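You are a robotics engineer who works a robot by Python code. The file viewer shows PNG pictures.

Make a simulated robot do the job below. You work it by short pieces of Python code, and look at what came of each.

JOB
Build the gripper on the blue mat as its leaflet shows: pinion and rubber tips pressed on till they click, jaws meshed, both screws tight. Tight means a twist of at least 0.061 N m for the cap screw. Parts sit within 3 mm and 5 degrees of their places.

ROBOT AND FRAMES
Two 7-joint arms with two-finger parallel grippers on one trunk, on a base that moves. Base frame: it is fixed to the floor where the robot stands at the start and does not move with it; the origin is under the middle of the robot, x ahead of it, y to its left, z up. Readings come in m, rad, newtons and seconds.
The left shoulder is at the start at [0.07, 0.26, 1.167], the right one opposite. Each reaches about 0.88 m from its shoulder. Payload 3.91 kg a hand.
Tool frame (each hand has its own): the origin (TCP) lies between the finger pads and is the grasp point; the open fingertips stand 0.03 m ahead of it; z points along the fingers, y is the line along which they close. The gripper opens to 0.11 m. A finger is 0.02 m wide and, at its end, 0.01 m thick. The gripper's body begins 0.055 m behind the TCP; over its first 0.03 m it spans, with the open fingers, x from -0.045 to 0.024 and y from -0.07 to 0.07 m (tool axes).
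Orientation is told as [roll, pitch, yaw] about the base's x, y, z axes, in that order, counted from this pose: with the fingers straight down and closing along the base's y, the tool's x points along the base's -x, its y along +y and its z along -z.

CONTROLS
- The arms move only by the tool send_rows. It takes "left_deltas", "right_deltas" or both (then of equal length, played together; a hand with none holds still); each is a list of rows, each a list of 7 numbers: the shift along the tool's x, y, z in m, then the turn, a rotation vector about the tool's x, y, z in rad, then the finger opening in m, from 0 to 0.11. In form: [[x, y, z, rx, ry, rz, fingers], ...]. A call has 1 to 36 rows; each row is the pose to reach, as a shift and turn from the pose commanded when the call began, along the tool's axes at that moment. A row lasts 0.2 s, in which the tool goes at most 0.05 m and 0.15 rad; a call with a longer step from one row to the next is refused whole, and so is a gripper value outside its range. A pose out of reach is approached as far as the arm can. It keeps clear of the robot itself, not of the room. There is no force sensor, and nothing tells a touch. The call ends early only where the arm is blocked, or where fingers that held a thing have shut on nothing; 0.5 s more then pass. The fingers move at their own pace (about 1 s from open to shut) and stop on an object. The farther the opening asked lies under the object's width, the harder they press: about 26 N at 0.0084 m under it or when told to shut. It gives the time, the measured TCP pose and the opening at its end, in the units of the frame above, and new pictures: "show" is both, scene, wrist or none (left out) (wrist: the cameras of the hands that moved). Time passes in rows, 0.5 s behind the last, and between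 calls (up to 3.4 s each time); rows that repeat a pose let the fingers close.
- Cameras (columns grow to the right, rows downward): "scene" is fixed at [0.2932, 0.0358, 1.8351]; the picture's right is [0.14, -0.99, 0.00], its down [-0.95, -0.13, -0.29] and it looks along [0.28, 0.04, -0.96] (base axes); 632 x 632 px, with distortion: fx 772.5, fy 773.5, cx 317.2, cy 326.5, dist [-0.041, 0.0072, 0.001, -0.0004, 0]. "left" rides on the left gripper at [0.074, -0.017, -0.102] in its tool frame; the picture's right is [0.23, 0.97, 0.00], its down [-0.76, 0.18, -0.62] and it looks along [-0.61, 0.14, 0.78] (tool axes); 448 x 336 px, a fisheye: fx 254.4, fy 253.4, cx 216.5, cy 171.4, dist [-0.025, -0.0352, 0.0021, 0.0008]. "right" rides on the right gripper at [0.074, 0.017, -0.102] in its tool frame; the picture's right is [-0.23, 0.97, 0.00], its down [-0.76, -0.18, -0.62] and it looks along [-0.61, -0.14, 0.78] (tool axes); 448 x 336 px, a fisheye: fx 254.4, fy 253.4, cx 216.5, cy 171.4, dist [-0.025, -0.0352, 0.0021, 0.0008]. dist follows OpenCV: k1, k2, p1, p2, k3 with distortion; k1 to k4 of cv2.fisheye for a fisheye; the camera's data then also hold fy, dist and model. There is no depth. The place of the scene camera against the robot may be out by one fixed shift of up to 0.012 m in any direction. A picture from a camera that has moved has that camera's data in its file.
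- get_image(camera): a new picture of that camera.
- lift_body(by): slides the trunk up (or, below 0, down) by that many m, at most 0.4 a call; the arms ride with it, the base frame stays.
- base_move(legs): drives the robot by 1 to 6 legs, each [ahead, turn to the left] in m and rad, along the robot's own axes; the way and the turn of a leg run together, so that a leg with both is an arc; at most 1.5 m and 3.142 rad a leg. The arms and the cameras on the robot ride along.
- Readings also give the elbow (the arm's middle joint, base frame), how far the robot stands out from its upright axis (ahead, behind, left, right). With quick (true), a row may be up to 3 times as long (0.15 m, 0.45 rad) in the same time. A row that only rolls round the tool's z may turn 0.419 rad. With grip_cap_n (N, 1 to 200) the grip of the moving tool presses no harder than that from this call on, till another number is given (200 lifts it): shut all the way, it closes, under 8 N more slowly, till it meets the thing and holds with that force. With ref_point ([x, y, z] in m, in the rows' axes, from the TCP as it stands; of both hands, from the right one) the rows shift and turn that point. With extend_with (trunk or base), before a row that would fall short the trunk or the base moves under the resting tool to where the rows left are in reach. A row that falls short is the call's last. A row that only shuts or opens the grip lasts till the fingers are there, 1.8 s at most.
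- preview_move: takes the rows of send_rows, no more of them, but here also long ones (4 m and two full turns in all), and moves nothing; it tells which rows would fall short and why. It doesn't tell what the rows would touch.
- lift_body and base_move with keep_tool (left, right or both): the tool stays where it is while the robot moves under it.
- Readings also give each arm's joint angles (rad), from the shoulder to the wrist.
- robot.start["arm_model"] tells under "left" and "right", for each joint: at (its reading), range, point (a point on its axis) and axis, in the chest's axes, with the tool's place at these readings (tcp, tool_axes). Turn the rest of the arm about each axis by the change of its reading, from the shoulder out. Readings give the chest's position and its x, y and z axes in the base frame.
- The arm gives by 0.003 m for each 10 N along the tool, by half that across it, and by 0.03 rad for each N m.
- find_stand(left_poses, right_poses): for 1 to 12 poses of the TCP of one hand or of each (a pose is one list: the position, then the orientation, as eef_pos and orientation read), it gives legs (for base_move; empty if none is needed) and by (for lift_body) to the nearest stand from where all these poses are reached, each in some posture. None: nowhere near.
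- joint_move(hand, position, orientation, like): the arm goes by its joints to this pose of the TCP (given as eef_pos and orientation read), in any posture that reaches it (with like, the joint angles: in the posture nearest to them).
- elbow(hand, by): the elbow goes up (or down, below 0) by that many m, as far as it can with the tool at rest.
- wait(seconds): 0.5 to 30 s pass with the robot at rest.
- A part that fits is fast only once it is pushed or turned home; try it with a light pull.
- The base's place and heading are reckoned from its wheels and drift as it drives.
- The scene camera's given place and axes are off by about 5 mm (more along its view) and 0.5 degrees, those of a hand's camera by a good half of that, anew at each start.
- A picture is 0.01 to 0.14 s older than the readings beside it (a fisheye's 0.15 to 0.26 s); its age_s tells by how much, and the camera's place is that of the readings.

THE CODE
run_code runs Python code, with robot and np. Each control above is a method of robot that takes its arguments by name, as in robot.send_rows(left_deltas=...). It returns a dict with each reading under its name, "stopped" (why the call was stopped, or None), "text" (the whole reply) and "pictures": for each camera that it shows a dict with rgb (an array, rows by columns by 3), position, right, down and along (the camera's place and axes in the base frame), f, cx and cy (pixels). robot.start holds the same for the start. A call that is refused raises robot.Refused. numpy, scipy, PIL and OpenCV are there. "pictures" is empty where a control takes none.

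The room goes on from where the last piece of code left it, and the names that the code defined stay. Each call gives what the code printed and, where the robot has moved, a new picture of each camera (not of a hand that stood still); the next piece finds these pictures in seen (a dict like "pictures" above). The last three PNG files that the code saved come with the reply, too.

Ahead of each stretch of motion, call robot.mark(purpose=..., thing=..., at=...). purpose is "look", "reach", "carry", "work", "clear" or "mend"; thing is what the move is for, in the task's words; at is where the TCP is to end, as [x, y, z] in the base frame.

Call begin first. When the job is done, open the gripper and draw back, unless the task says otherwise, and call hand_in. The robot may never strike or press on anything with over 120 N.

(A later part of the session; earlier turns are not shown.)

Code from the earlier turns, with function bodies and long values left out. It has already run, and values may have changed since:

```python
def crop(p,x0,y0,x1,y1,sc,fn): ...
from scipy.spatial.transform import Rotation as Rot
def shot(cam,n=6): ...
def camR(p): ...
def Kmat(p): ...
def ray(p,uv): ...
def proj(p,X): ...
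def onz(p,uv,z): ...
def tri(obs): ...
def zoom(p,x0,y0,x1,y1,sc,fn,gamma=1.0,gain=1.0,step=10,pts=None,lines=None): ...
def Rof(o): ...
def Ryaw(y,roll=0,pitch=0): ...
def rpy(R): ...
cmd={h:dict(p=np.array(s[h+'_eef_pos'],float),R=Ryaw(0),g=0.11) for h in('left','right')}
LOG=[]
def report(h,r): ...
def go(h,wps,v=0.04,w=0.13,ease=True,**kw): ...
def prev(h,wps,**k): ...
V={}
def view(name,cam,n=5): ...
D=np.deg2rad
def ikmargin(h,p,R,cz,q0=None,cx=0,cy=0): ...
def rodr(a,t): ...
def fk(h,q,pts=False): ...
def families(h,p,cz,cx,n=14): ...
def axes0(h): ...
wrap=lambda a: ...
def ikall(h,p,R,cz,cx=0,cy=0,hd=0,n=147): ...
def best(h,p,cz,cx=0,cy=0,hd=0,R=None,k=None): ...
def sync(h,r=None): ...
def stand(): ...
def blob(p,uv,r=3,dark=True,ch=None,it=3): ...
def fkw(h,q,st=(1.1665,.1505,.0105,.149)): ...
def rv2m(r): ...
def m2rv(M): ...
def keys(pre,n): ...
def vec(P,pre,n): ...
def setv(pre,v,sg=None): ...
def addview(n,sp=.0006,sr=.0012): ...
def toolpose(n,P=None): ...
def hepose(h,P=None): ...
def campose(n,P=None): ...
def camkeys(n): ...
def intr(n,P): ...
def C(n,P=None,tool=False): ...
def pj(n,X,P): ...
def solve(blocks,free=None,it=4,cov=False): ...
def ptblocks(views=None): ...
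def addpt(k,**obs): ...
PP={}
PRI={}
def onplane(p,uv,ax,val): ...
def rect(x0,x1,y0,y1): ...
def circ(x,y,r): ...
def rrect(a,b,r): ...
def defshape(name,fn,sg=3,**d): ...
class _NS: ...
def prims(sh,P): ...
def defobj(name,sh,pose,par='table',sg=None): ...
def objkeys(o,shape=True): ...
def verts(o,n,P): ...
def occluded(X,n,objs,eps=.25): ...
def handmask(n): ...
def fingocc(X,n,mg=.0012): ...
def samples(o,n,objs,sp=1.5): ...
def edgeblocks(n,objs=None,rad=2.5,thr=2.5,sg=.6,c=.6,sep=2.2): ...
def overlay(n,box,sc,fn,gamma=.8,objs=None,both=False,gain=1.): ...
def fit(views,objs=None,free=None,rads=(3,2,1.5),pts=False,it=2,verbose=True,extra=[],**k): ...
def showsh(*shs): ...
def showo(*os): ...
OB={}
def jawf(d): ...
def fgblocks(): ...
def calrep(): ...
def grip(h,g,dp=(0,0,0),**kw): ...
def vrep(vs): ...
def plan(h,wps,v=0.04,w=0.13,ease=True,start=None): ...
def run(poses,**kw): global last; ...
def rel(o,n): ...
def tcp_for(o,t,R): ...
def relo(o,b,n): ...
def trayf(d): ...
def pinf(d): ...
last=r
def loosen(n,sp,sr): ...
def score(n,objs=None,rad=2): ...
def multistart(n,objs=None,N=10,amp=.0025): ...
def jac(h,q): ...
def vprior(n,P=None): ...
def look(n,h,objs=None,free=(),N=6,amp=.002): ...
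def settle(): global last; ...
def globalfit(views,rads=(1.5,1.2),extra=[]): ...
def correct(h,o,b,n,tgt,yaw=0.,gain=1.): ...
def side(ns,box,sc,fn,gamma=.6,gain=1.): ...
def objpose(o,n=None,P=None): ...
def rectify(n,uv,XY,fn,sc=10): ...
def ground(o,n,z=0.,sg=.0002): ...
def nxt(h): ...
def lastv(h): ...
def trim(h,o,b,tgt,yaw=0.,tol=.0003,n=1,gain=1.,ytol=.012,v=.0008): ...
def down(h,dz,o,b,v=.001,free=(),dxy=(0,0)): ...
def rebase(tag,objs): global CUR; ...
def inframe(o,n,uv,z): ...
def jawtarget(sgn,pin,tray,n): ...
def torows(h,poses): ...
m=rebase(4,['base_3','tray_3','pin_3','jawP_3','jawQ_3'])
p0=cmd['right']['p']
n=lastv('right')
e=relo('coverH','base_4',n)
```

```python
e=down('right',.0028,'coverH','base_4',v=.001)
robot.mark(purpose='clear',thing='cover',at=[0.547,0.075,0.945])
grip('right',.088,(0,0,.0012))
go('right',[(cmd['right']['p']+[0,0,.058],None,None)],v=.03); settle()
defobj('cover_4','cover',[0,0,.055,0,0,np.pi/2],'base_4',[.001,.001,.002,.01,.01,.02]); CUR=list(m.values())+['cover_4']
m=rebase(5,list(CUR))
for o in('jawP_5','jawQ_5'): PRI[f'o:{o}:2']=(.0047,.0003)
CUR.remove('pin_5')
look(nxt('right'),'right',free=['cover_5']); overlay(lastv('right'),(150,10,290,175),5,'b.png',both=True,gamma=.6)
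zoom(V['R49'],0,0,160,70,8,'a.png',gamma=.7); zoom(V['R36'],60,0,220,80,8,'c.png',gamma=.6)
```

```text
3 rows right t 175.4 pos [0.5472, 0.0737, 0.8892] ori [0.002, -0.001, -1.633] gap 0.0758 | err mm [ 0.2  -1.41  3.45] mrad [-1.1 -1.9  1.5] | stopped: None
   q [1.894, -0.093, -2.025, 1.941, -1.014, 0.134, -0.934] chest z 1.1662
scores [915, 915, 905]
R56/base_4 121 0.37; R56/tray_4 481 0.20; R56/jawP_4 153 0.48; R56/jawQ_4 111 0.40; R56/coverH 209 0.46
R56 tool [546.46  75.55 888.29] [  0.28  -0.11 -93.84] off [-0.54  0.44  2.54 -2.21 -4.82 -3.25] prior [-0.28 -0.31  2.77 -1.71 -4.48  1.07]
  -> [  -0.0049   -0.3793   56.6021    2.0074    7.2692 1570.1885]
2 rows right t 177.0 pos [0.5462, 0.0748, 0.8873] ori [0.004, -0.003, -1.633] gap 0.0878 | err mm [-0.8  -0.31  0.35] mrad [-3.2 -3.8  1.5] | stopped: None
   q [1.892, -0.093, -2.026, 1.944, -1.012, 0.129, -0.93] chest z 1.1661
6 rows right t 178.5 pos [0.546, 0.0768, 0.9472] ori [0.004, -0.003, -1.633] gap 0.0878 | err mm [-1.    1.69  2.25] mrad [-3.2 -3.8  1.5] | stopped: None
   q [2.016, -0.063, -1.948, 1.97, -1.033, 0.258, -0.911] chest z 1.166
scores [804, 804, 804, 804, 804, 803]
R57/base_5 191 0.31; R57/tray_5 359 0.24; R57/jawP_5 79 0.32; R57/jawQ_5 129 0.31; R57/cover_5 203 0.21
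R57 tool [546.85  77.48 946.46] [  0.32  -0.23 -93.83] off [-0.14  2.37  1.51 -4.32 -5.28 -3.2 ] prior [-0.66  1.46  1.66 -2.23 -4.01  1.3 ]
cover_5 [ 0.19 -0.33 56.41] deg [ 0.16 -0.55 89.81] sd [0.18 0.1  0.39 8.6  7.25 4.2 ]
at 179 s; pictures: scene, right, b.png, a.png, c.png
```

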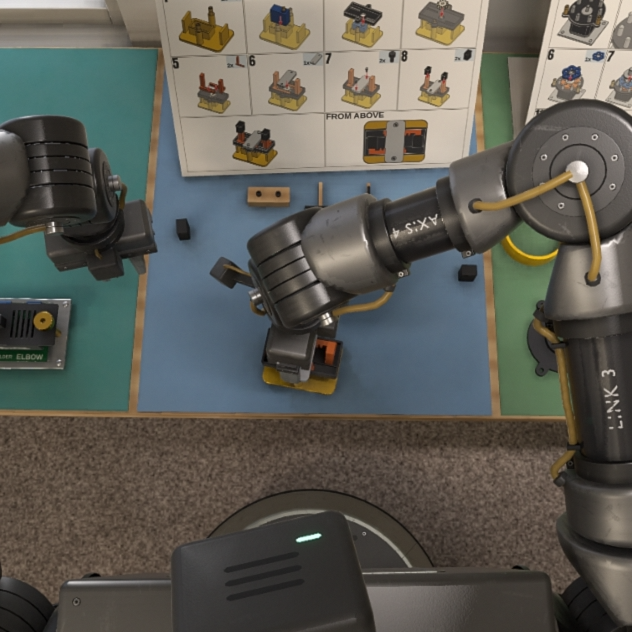

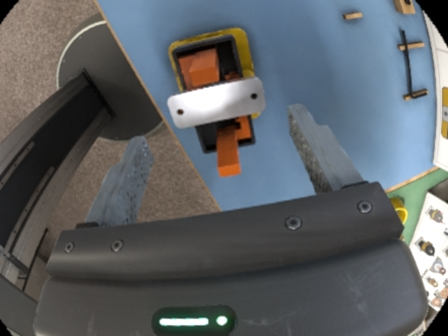

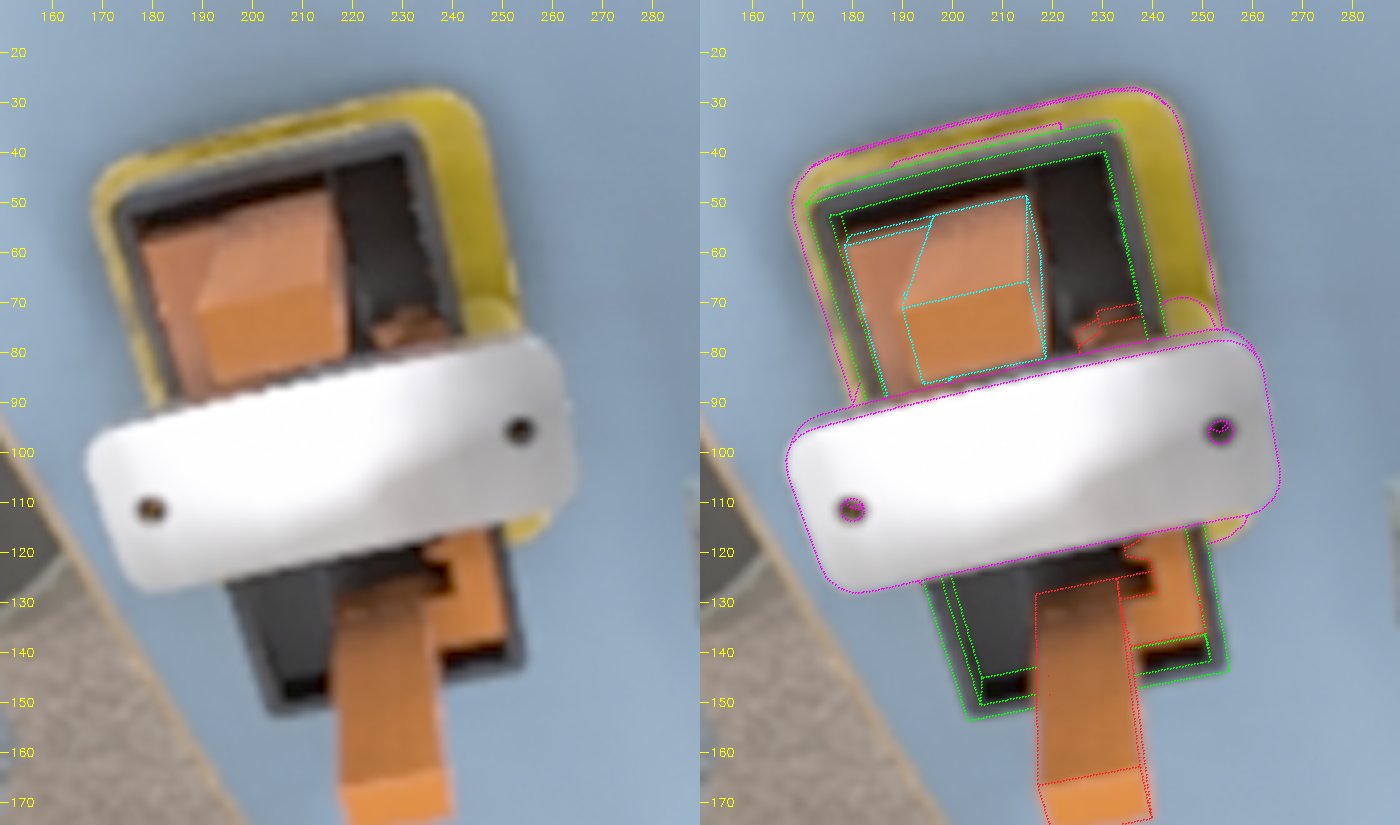

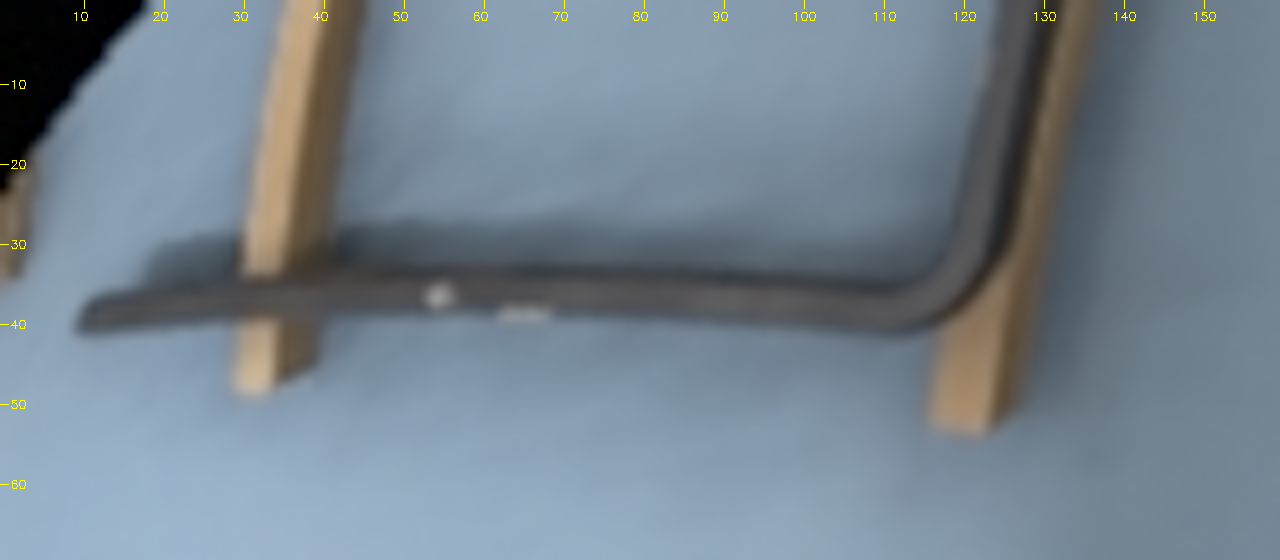

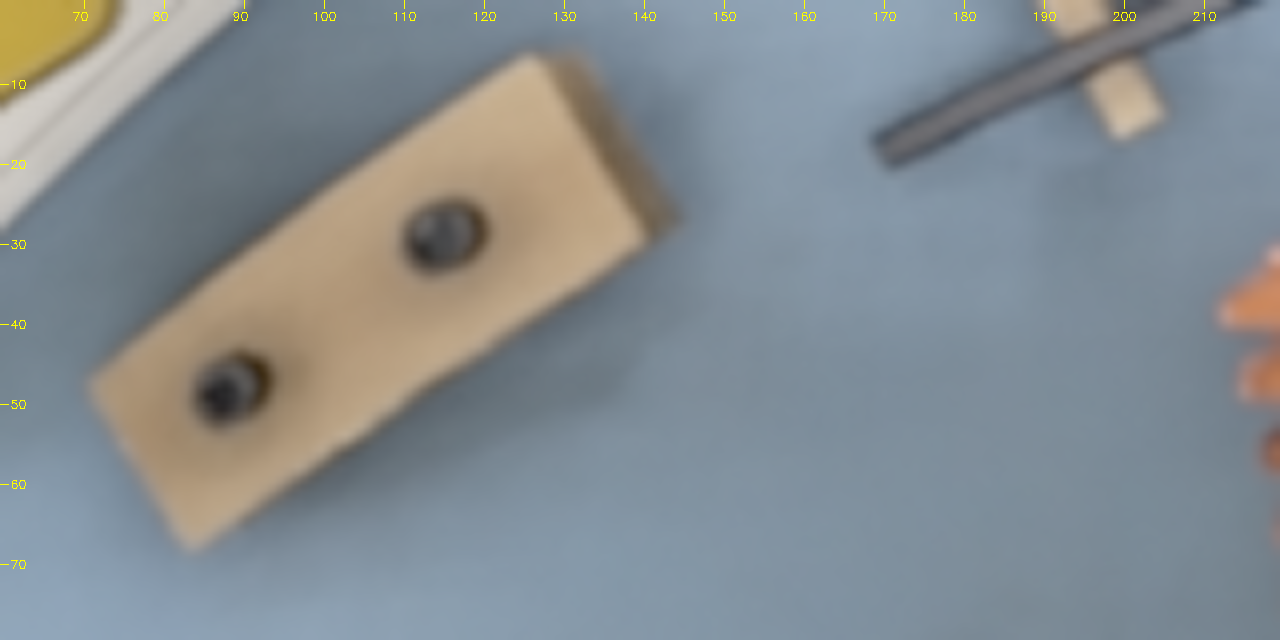

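```python
defshape('block',lambda d:[([rect(-d.a,d.a,-d.b,d.b)],0,d.h)],a=29,b=12,h=17)
defshape('screw',lambda d:[([circ(0,0,d.r)],0,d.h),([circ(0,0,d.sr)],-d.L,0)],sg=.3,r=3.5,h=4,sr=2,L=10); PRI['s:screw:L']=(.01,.004)
defshape('tip',lambda d:[([rect(-d.a,d.a,-d.b,d.b)],0,d.h)],a=8,b=11,h=24)
s1=vec(PP,'p:scr1',3); s2=vec(PP,'p:scr2',3); print(s1,s2); yw=np.arctan2(*(s2-s1)[1::-1]); mid=(s1+s2)/2
defobj('block','block',[mid[0],mid[1],0,0,0,yw])
for k,sx in(('scrA',s1),('scrB',s2)): defobj(k,'screw',[sx[0],sx[1],.017,0,0,0],'table',[.005,.005,.005,0,0,0])
c=C('S0'); a=onz(c,(181.8,225.5),.824); defobj('tipL','tip',[a[0],a[1],0,0,0,D(-78)]); a=onz(c,(469,269.5),.824); defobj('tipR','tip',[a[0],a[1],0,0,0,D(8)])
NEW=['block','scrA','scrB','tipL','tipR']; vs=['S0','L0','L1','L3','L28','R1','R2','R7','R8','R10','R18','R22','R33','R34','R35','R36']
for n in vs: V[n]['objs']=V[n]['objs']+NEW
SCON=[(lambda P:np.array([P['o:scrA:2']-P['s:block:h'],P['o:scrB:2']-P['s:block:h']]),['o:scrA:2','o:scrB:2','s:block:h'],.0005,1.)]
fit(vs,objs=NEW,free=lambda k:k.startswith(tuple('o:'+o for o in NEW)+('s:block','s:tip','s:screw')),rads=(3,2.5,2,1.5,1.2),extra=SCON); showo(*NEW); showsh('block','screw','tip')
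a=tri([(C('R4'),(52.8,123)),(C('S0'),(393.5,158)),(C('R3'),(59,147.3))]); b=tri([(C('R4'),(13.3,163.3)),(C('S0'),(395.3,124.3)),(C('R3'),(30.5,177.3))]); print(a,b,onz(c,[(182,177),(467,166)],.801))
overlay('R36',(20,0,160,170),5,'a.png',both=True,gamma=.6); overlay('R34',(195,155,265,210),10,'b.png',both=True,gamma=.6); overlay('S0',(445,250,490,290),12,'c.png',both=True,gamma=.6)
```

```text
[0.7812 0.1709 0.818 ] [0.7846 0.1431 0.8178]
S0/block 122 0.24; S0/scrA 6 0.19; S0/scrB 6 0.08; S0/tipL 46 0.22; S0/tipR 51 0.18; L0/tipL 47 0.18; L1/block 73 0.17; L1/scrA 5 0.10; L1/scrB 4 0.17; L1/tipL 52 0.18; L3/block 97 0.11; L3/scrA 12 0.36; L3/scrB 24 0.34; L3/tipL 24 0.17; L28/block 111 0.14; L28/scrA 7 0.32; L28/scrB 7 0.09; L28/tipL 38 0.29; L28/tipR 32 0.08; R1/block 7 0.19; R1/tipR 55 0.33; R2/block 15 0.41; R2/tipR 53 0.16; R7/block 148 0.13; R7/scrA 9 0.15; R7/scrB 8 0.25; R7/tipL 57 0.14; R8/block 123 0.15; R8/scrB 17 0.10; R8/tipL 53 0.10; R10/block 144 0.19; R10/scrA 14 0.13; R10/scrB 21 0.15; R10/tipL 53 0.14; R18/block 57 0.23; R18/scrB 5 0.21; R18/tipR 59 0.18; R22/block 103 0.25; R22/scrA 10 0.39; R22/scrB 11 0.34; R22/tipL 14 0.16; R33/block 101 0.20; R33/scrA 9 0.27; R33/scrB 8 0.11; R34/block 88 0.17; R34/scrA 4 0.38; R34/scrB 22 0.35; R34/tipL 12 0.66; R35/block 49 0.31; R35/scrB 9 0.52; R35/tipL 15 0.41; R36/block 124 0.21; R36/scrA 11 0.08; R36/scrB 13 0.12; R36/tipL 70 0.13; R36/tipR 62 0.36
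block [782.78 157.     0.  ] deg [  0.     0.   -83.02] sd [0.04 0.06 0.   0.   0.   1.53]
scrA [781.06 170.79  15.79] deg [0. 0. 0.] sd [0.14 0.14 0.21 0.   0.   0.  ]
scrB [784.51 143.21  15.51] deg [0. 0. 0.] sd [0.1  0.1  0.17 0.   0.   0.  ]
tipL [713.66 269.96   0.  ] deg [  0.    0.  -76.6] sd [0.06 0.07 0.   0.   0.   8.21]
tipR [ 702.28 -137.43    0.  ] deg [0.   0.   5.38] sd [ 0.08  0.1   0.    0.    0.   10.59]
block {'a': 30.14, 'b': 12.1, 'h': 15.42}
screw {'r': 3.62, 'h': 3.73, 'sr': 2.0, 'L': 10.0}
tip {'a': 7.43, 'b': 10.32, 'h': 25.51}
(array([ 0.863 , -0.016 ,  0.8213]), [array([-0.22,  0.18]), array([ 0.05, -0.04]), array([ 0.22, -0.11])]) (array([ 0.8901, -0.0111,  0.868 ]), [array([-0.15,  0.04]), array([ 0.05, -0.06]), array([ 0.19, -0.03])]) [[ 0.801   0.2894  0.801 ]
 [ 0.8764 -0.1266  0.801 ]]
at 179 s; pictures: a.png, b.png, c.png
```

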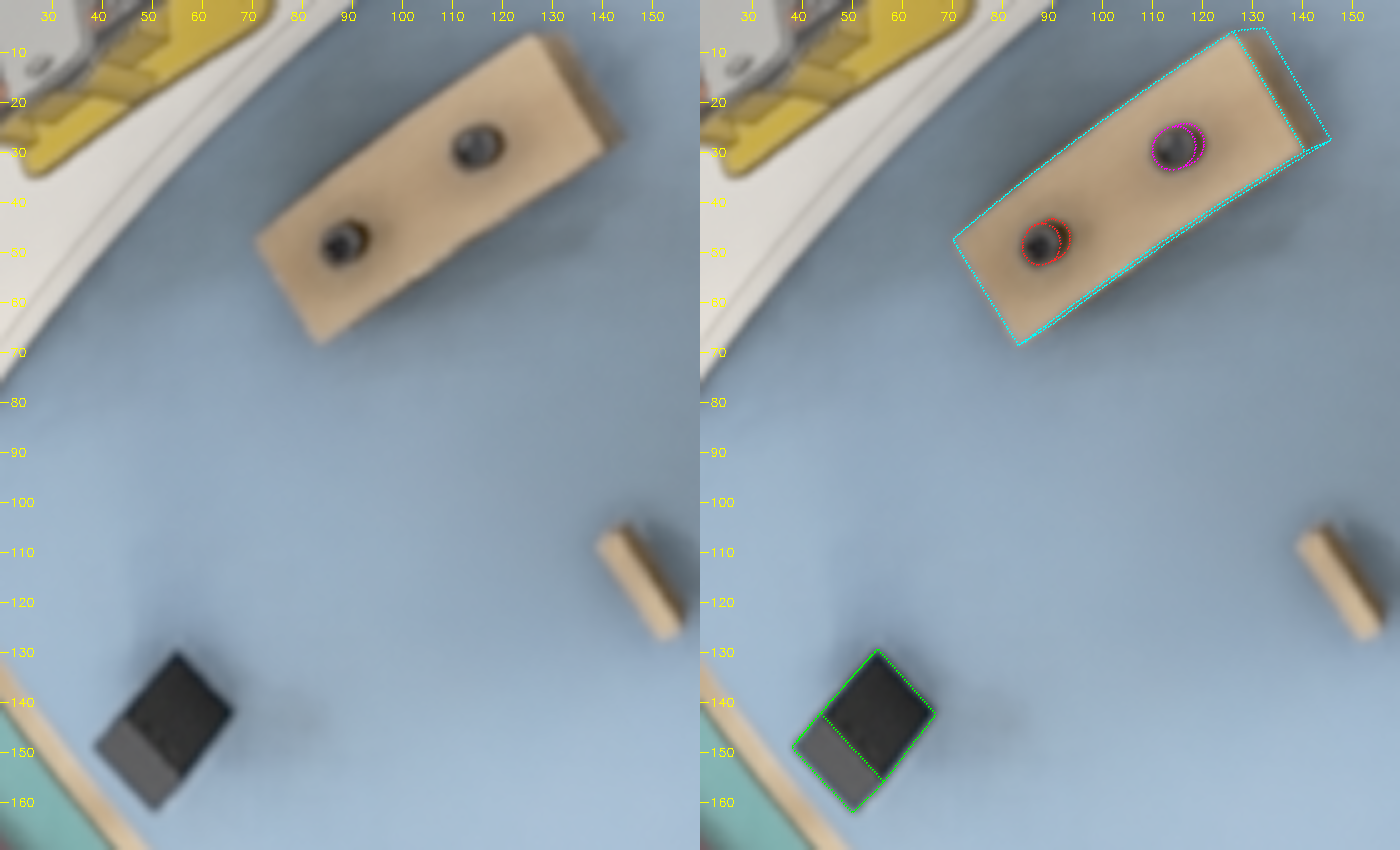

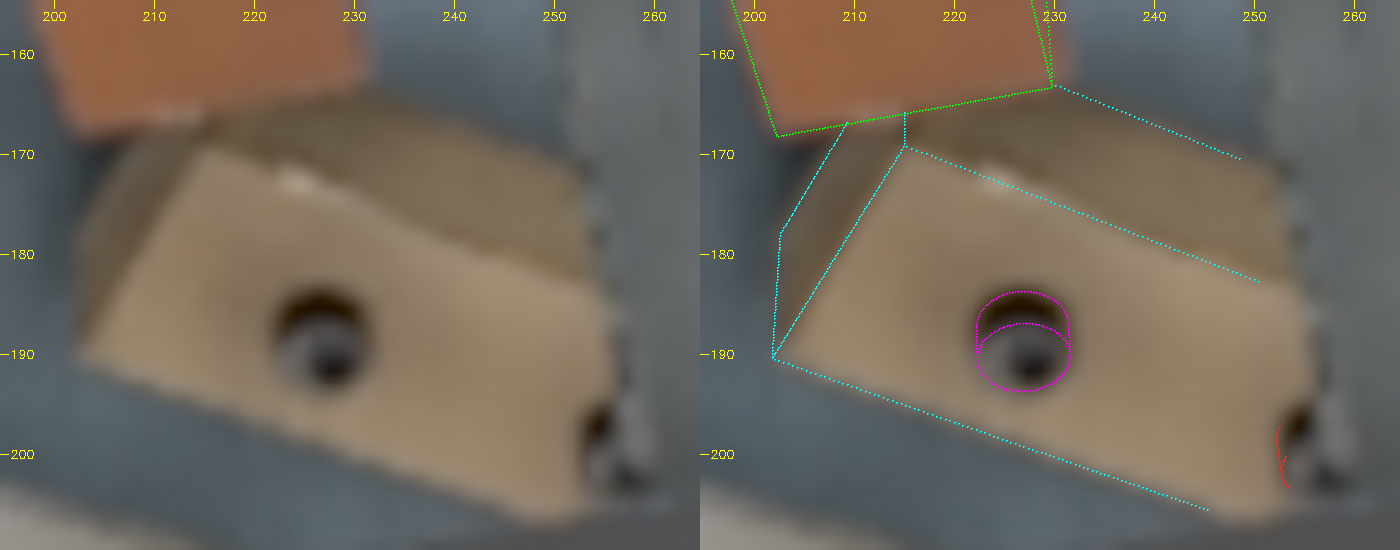

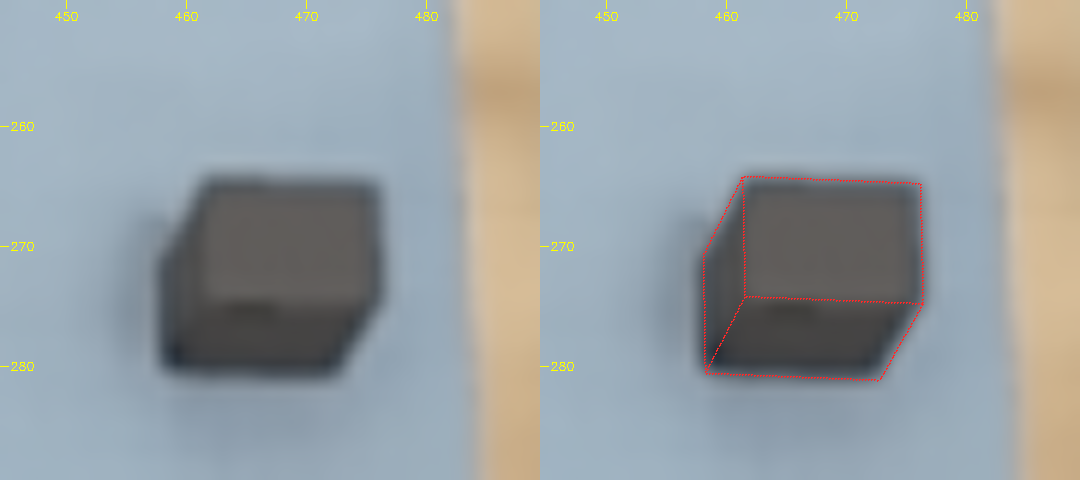

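```python
import inspect
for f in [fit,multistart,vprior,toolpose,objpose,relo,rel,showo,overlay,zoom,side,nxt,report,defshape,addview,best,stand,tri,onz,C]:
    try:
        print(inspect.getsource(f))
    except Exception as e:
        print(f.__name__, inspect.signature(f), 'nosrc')
from PIL import Image
for c in ['scene','left','right']:
    p=shot(c,3); Image.fromarray(p['rgb'].astype(np.uint8)).resize((p['rgb'].shape[1]*2,p['rgb'].shape[0]*2),Image.BICUBIC).save(c+'.png')
```

```text
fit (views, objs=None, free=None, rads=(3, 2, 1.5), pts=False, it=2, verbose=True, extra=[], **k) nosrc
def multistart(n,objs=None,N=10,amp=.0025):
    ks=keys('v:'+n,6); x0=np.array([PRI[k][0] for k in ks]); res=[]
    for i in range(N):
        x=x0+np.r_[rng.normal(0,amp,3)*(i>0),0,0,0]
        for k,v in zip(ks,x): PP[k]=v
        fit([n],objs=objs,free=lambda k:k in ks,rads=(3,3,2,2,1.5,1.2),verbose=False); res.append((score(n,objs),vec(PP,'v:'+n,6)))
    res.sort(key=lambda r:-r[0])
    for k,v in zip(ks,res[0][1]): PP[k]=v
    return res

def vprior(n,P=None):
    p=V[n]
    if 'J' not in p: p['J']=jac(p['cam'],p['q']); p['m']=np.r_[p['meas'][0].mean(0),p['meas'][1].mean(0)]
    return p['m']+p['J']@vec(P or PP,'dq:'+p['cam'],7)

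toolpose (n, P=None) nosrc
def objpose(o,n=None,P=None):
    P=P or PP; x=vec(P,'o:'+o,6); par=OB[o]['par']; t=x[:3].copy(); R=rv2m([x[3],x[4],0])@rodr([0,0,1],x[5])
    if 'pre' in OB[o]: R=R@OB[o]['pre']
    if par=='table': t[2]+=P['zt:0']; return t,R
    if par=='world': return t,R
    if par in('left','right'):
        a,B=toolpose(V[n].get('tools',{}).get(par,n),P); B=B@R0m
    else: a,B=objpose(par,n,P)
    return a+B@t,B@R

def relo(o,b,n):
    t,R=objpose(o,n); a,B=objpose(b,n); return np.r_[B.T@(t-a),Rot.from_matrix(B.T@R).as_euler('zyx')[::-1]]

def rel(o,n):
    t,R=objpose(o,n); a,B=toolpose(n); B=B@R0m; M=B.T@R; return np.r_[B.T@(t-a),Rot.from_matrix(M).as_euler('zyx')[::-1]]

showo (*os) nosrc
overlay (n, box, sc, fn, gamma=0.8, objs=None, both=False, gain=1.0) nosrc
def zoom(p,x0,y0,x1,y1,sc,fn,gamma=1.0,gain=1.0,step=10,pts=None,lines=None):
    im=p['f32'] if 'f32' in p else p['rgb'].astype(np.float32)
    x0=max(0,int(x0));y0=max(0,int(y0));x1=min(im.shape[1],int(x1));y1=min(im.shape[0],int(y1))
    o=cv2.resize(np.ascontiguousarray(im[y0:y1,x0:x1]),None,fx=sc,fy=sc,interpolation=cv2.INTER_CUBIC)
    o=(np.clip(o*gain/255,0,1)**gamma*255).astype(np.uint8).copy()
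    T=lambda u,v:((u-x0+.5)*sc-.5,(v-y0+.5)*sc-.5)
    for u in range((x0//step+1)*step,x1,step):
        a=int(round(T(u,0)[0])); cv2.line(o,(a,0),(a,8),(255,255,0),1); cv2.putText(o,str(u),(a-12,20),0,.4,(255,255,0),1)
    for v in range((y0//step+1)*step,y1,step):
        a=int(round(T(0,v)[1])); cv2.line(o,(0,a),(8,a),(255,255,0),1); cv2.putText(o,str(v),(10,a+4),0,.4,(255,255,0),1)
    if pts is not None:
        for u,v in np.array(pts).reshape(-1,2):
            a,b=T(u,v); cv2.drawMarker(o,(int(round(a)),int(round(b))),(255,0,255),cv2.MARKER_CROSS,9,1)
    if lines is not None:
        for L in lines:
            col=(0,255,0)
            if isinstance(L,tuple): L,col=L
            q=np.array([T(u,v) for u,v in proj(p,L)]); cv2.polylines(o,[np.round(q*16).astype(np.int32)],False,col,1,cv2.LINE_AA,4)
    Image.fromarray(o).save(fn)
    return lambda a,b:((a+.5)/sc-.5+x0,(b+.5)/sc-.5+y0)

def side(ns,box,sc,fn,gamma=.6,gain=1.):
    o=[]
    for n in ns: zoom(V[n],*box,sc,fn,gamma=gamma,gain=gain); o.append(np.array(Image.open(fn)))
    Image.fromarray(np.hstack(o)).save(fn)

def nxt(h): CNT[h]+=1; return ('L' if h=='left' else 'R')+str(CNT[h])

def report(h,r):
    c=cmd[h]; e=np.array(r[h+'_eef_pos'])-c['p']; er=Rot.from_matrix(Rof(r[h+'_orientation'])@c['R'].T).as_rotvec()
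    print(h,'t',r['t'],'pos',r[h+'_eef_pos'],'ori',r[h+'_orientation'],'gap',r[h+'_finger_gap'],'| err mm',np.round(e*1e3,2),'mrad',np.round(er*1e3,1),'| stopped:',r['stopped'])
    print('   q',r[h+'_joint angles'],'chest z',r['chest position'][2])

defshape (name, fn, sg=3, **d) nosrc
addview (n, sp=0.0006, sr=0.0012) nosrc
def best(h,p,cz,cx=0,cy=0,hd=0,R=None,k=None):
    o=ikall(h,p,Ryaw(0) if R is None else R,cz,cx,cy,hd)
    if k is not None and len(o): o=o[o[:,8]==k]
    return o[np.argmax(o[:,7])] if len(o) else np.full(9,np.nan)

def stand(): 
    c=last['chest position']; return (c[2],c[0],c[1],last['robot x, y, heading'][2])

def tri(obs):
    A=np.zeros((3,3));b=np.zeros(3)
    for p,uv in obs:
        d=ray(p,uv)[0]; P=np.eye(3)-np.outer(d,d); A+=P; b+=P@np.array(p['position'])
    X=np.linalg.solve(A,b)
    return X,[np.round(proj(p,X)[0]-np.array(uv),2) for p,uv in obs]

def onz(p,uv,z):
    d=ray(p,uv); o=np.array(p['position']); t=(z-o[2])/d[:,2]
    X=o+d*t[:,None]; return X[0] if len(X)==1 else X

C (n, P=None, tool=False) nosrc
at 179 s; pictures: scene.png, left.png, right.png
```

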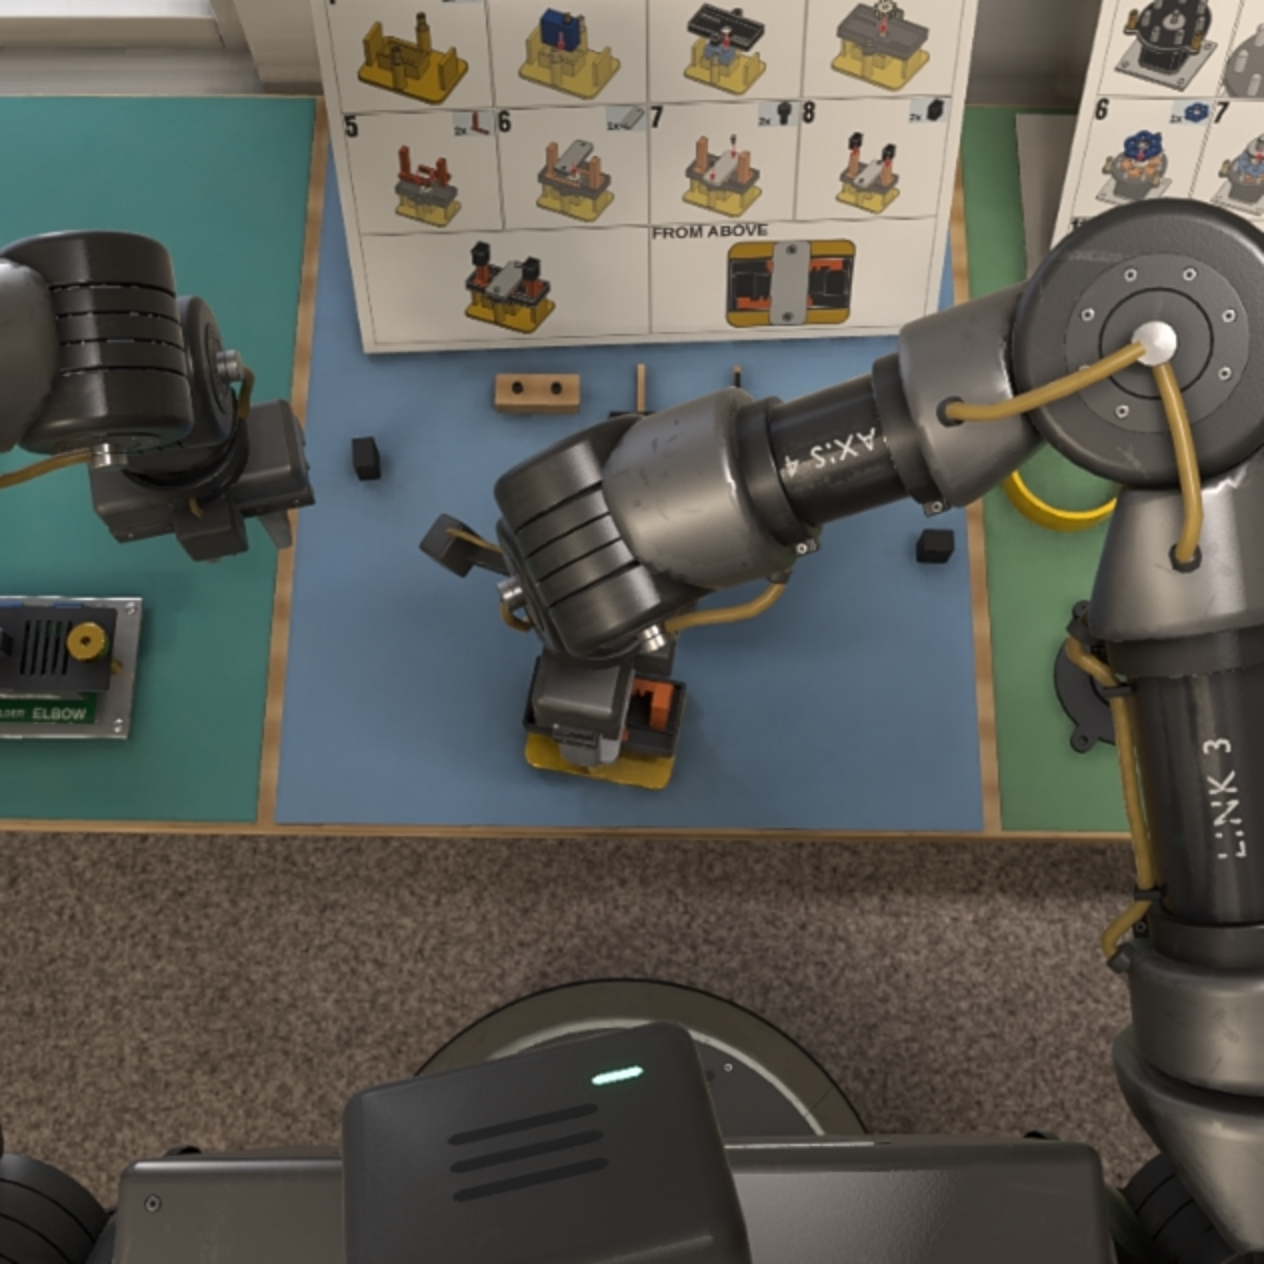

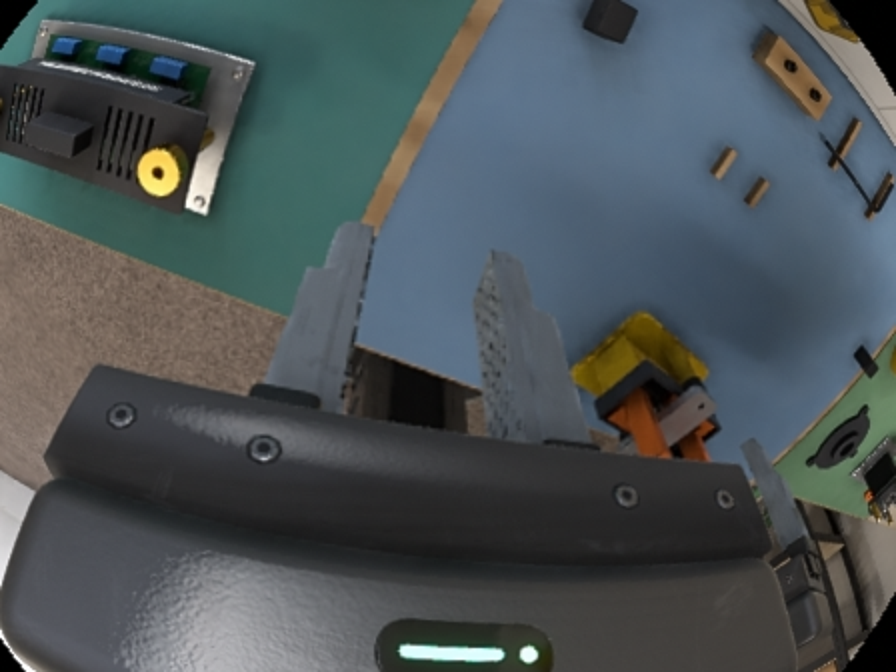

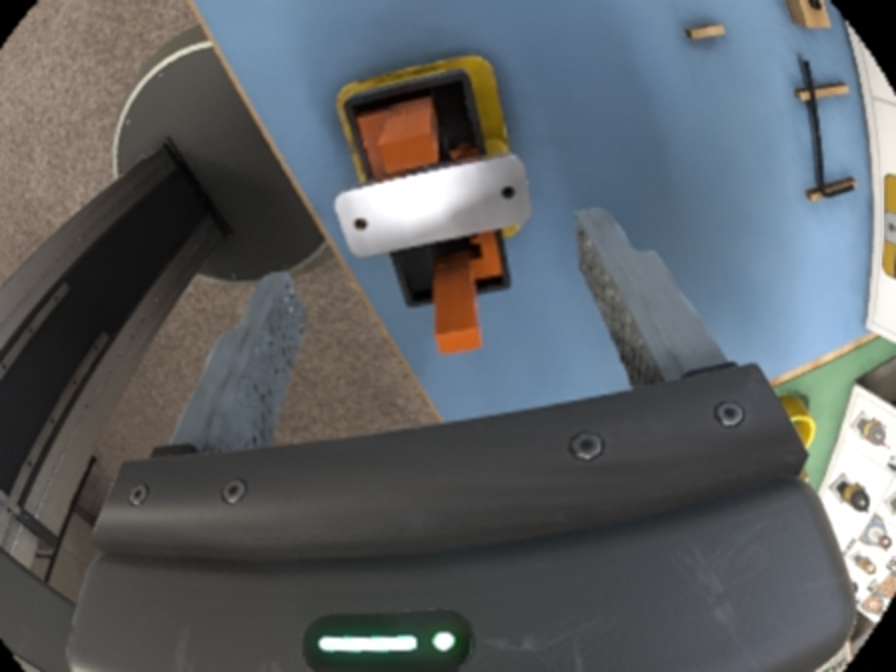

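```python
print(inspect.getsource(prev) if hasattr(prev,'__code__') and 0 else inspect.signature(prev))
showo('block','scrA','scrB','tipL','tipR',*CUR)
for s in ['screw','block','cover','tip']: showsh(s)
ZT=PP['zt:0']; print(ZT)
sA=objpose('scrA')[0]; sB=objpose('scrB')[0]; print(sA,sB,OB['scrA'],OB['block'])
# free-air yaw errors in the log
for c,r in LOG[-40:]:
    o=[]
    for h in('left','right'):
        er=Rot.from_matrix(Rof(r[h+'_orientation'])@c[h]['R'].T).as_rotvec(); o.append(np.round(er*1e3,1))
    print(r['t'],o,r['left_joint angles'][6],r['right_joint angles'][6])
print(last['text'])
```

```text
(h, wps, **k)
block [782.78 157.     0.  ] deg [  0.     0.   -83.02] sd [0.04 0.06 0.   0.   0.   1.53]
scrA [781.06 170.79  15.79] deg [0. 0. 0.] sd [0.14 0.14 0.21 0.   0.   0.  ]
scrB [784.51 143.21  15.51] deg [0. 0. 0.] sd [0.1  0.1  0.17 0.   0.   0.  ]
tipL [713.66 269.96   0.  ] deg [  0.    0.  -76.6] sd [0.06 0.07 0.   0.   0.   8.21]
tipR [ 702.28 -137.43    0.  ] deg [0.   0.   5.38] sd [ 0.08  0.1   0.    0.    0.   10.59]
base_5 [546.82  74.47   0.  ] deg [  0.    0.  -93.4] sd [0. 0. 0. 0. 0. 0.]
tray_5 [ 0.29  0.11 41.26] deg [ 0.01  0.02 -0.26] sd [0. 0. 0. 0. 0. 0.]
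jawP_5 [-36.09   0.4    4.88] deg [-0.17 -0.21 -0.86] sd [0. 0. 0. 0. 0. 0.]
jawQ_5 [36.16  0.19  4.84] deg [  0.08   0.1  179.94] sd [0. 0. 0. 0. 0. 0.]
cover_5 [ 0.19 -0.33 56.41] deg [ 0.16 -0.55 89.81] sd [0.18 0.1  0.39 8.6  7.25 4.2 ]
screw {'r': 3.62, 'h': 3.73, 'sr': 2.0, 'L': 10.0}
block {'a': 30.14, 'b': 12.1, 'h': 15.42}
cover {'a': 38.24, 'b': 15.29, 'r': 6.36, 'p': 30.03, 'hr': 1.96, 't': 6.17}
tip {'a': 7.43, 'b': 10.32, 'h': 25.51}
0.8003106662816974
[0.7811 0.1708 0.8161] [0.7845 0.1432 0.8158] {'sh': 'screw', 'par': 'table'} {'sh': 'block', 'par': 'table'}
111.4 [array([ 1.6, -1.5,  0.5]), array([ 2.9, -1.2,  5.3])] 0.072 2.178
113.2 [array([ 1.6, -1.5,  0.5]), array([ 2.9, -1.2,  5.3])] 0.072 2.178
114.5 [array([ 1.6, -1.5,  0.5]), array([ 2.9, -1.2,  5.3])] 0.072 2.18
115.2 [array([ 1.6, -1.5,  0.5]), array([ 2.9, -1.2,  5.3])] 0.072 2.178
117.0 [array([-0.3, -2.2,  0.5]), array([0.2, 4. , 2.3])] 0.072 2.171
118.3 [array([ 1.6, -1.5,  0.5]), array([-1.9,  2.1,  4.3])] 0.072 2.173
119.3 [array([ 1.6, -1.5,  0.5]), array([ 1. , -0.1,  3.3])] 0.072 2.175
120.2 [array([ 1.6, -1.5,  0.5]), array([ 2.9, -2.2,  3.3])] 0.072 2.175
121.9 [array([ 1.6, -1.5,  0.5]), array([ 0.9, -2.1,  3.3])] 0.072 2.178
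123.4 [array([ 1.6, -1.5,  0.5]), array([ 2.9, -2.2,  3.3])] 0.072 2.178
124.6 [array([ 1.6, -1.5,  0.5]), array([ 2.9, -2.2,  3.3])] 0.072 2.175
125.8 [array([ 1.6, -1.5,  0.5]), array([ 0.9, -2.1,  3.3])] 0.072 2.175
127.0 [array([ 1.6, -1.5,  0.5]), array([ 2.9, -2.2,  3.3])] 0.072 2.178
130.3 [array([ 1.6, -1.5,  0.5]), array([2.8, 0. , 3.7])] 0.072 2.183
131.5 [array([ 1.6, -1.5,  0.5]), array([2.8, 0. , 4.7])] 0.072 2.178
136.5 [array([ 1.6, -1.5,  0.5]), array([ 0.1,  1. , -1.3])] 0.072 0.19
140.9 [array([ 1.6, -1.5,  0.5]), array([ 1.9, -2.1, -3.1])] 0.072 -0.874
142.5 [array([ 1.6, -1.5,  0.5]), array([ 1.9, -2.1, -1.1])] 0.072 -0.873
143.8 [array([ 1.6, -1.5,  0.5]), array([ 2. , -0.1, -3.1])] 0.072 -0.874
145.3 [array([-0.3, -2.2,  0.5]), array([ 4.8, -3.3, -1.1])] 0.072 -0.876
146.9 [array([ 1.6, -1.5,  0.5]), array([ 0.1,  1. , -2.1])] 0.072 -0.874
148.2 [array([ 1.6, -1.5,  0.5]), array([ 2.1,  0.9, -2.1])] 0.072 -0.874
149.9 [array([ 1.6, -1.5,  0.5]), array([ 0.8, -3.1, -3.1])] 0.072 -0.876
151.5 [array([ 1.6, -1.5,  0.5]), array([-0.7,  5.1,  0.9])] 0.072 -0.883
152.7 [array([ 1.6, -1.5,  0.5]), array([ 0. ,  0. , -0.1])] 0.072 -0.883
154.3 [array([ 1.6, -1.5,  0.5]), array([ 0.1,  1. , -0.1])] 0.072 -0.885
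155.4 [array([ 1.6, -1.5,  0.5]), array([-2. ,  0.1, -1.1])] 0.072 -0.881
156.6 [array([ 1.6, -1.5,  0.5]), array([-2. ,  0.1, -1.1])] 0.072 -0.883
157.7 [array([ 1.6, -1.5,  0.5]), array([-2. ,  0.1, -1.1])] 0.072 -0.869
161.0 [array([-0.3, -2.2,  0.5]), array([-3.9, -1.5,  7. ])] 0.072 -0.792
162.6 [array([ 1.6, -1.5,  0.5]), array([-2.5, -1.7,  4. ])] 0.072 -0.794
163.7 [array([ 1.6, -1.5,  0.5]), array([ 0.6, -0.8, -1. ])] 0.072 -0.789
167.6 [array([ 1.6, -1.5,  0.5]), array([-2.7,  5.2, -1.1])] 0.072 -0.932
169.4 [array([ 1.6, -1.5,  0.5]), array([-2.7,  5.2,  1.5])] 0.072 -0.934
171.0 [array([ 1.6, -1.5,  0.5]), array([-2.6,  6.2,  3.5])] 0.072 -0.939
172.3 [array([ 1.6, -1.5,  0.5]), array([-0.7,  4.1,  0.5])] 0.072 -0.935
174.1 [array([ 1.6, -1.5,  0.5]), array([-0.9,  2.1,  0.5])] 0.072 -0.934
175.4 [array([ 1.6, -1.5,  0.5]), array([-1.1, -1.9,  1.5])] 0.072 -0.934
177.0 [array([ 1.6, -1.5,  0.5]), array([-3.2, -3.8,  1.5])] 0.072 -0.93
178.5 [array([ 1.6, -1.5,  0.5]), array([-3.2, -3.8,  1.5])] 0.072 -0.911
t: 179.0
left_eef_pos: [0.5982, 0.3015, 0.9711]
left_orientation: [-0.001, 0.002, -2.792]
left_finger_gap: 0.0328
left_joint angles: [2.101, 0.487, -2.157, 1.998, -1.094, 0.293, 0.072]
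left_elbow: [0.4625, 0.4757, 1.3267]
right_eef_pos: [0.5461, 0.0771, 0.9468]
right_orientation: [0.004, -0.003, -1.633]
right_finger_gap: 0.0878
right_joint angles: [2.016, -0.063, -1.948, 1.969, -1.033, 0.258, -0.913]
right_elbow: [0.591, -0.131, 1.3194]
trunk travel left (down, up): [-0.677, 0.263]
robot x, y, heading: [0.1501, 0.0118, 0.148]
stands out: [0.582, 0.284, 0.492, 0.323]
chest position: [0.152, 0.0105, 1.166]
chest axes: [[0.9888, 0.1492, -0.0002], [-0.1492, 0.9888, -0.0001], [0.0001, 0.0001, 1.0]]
at 179 s; pictures: none, as the robot has not moved
```

```python
FT=0.031
pr=plan('right',[((0.555,0.0,0.955),Ryaw(D(245)),0.07),((0.575,-0.11,0.93),Ryaw(D(205)),0.045),((0.58,-0.15,0.89),Ryaw(D(190)),0.035)])
pl=plan('left',[((0.745,0.195,0.93),Ryaw(D(272)),0.018),((sA[0],sA[1],0.885),Ryaw(D(280)),0.017),((sA[0],sA[1],ZT+0.0194+FT+0.012),None,None)])
n=max(len(pr),len(pl)); print(len(pr),len(pl))
pl=[(cmd['left']['p'],cmd['left']['R'],cmd['left']['g'])]*1+pl
n=max(len(pr),len(pl)); pr2=pr+[pr[-1]]*(n-len(pr)); pl2=pl+[pl[-1]]*(n-len(pl))
print(np.round([np.linalg.norm(a[0][:2]-b[0][:2]) for a,b in zip(pr2,pl2)],3))
r=robot.preview_move(left_deltas=torows('left',pl2),right_deltas=torows('right',pr2)); print(r['text'][:600])
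```

```text
14 15
[0.239 0.253 0.272 0.288 0.299 0.311 0.323 0.335 0.347 0.359 0.372 0.378 0.379 0.379 0.379 0.379]
every row is in reach
at 179 s; pictures: scene
```

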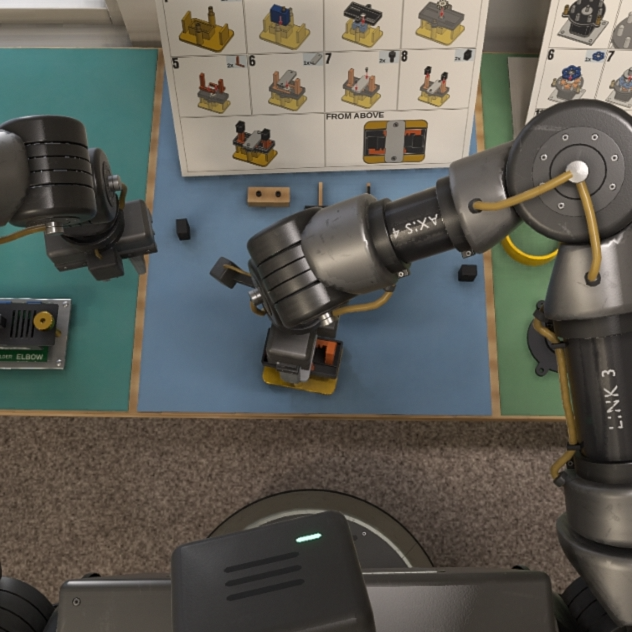

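```python
robot.mark(purpose='reach',thing='first cap screw',at=[float(sA[0]),float(sA[1]),float(ZT+0.0157+FT)])
run({'left':pl2,'right':pr2}); settle()
n=nxt('left'); look(n,'left',objs=['block','scrA','scrB'],N=8,amp=.002)
print(rel('scrA',n)*1e3)
overlay(n,(130,30,320,220),5,'a.png',both=True)
m=nxt('right'); look(m,'right',N=6)
overlay(m,(280,120,448,260),5,'b.png',both=True)
```

```text
16 rows left t 182.5 pos [0.7818, 0.1698, 0.8608] ori [-0.001, 0.002, -1.394] gap 0.0177 | err mm [ 0.74 -0.99 -1.91] mrad [1.8 1.3 2.3] | stopped: None
   q [1.669, -0.131, -2.178, 0.794, -1.168, 0.496, 1.026] chest z 1.1656
16 rows right t 182.5 pos [0.5792, -0.1521, 0.889] ori [-0.001, -0.002, -2.963] gap 0.036 | err mm [-0.8 -2.1 -1. ] mrad [0.6 2.1 4.1] | stopped: None
   q [1.915, 0.538, -2.14, 2.297, -1.089, -0.023, 0.072] chest z 1.1656
scores [136, 135, 135, 135, 135, 135, 78, 74]
L31/block 92 0.21; L31/scrA 20 0.39; L31/scrB 12 0.28
L31 tool [781.47 171.02 861.98] [ -0.    -0.03 -79.92] off [ 0.41  0.22 -0.73 -0.61 -0.06  1.4 ] prior [ 0.55 -0.87 -1.04 -0.39 -0.    1.45]
[   0.1191   -0.4445  -45.8779    0.0504    0.6092 1394.8587]
scores [390, 390, 389, 389, 389, 389]
R58/base_5 197 0.18; R58/tray_5 75 0.34; R58/jawQ_5 85 0.34; R58/cover_5 20 0.50
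R58 tool [ 579.88 -151.64  888.72] [  -0.     -0.08 -169.9 ] off [-0.12 -1.64 -1.28 -0.22  1.39  1.8 ] prior [-0.22 -1.55 -0.95 -0.55  0.67  2.04]
at 183 s; pictures: scene, right, left, a.png, b.png
```

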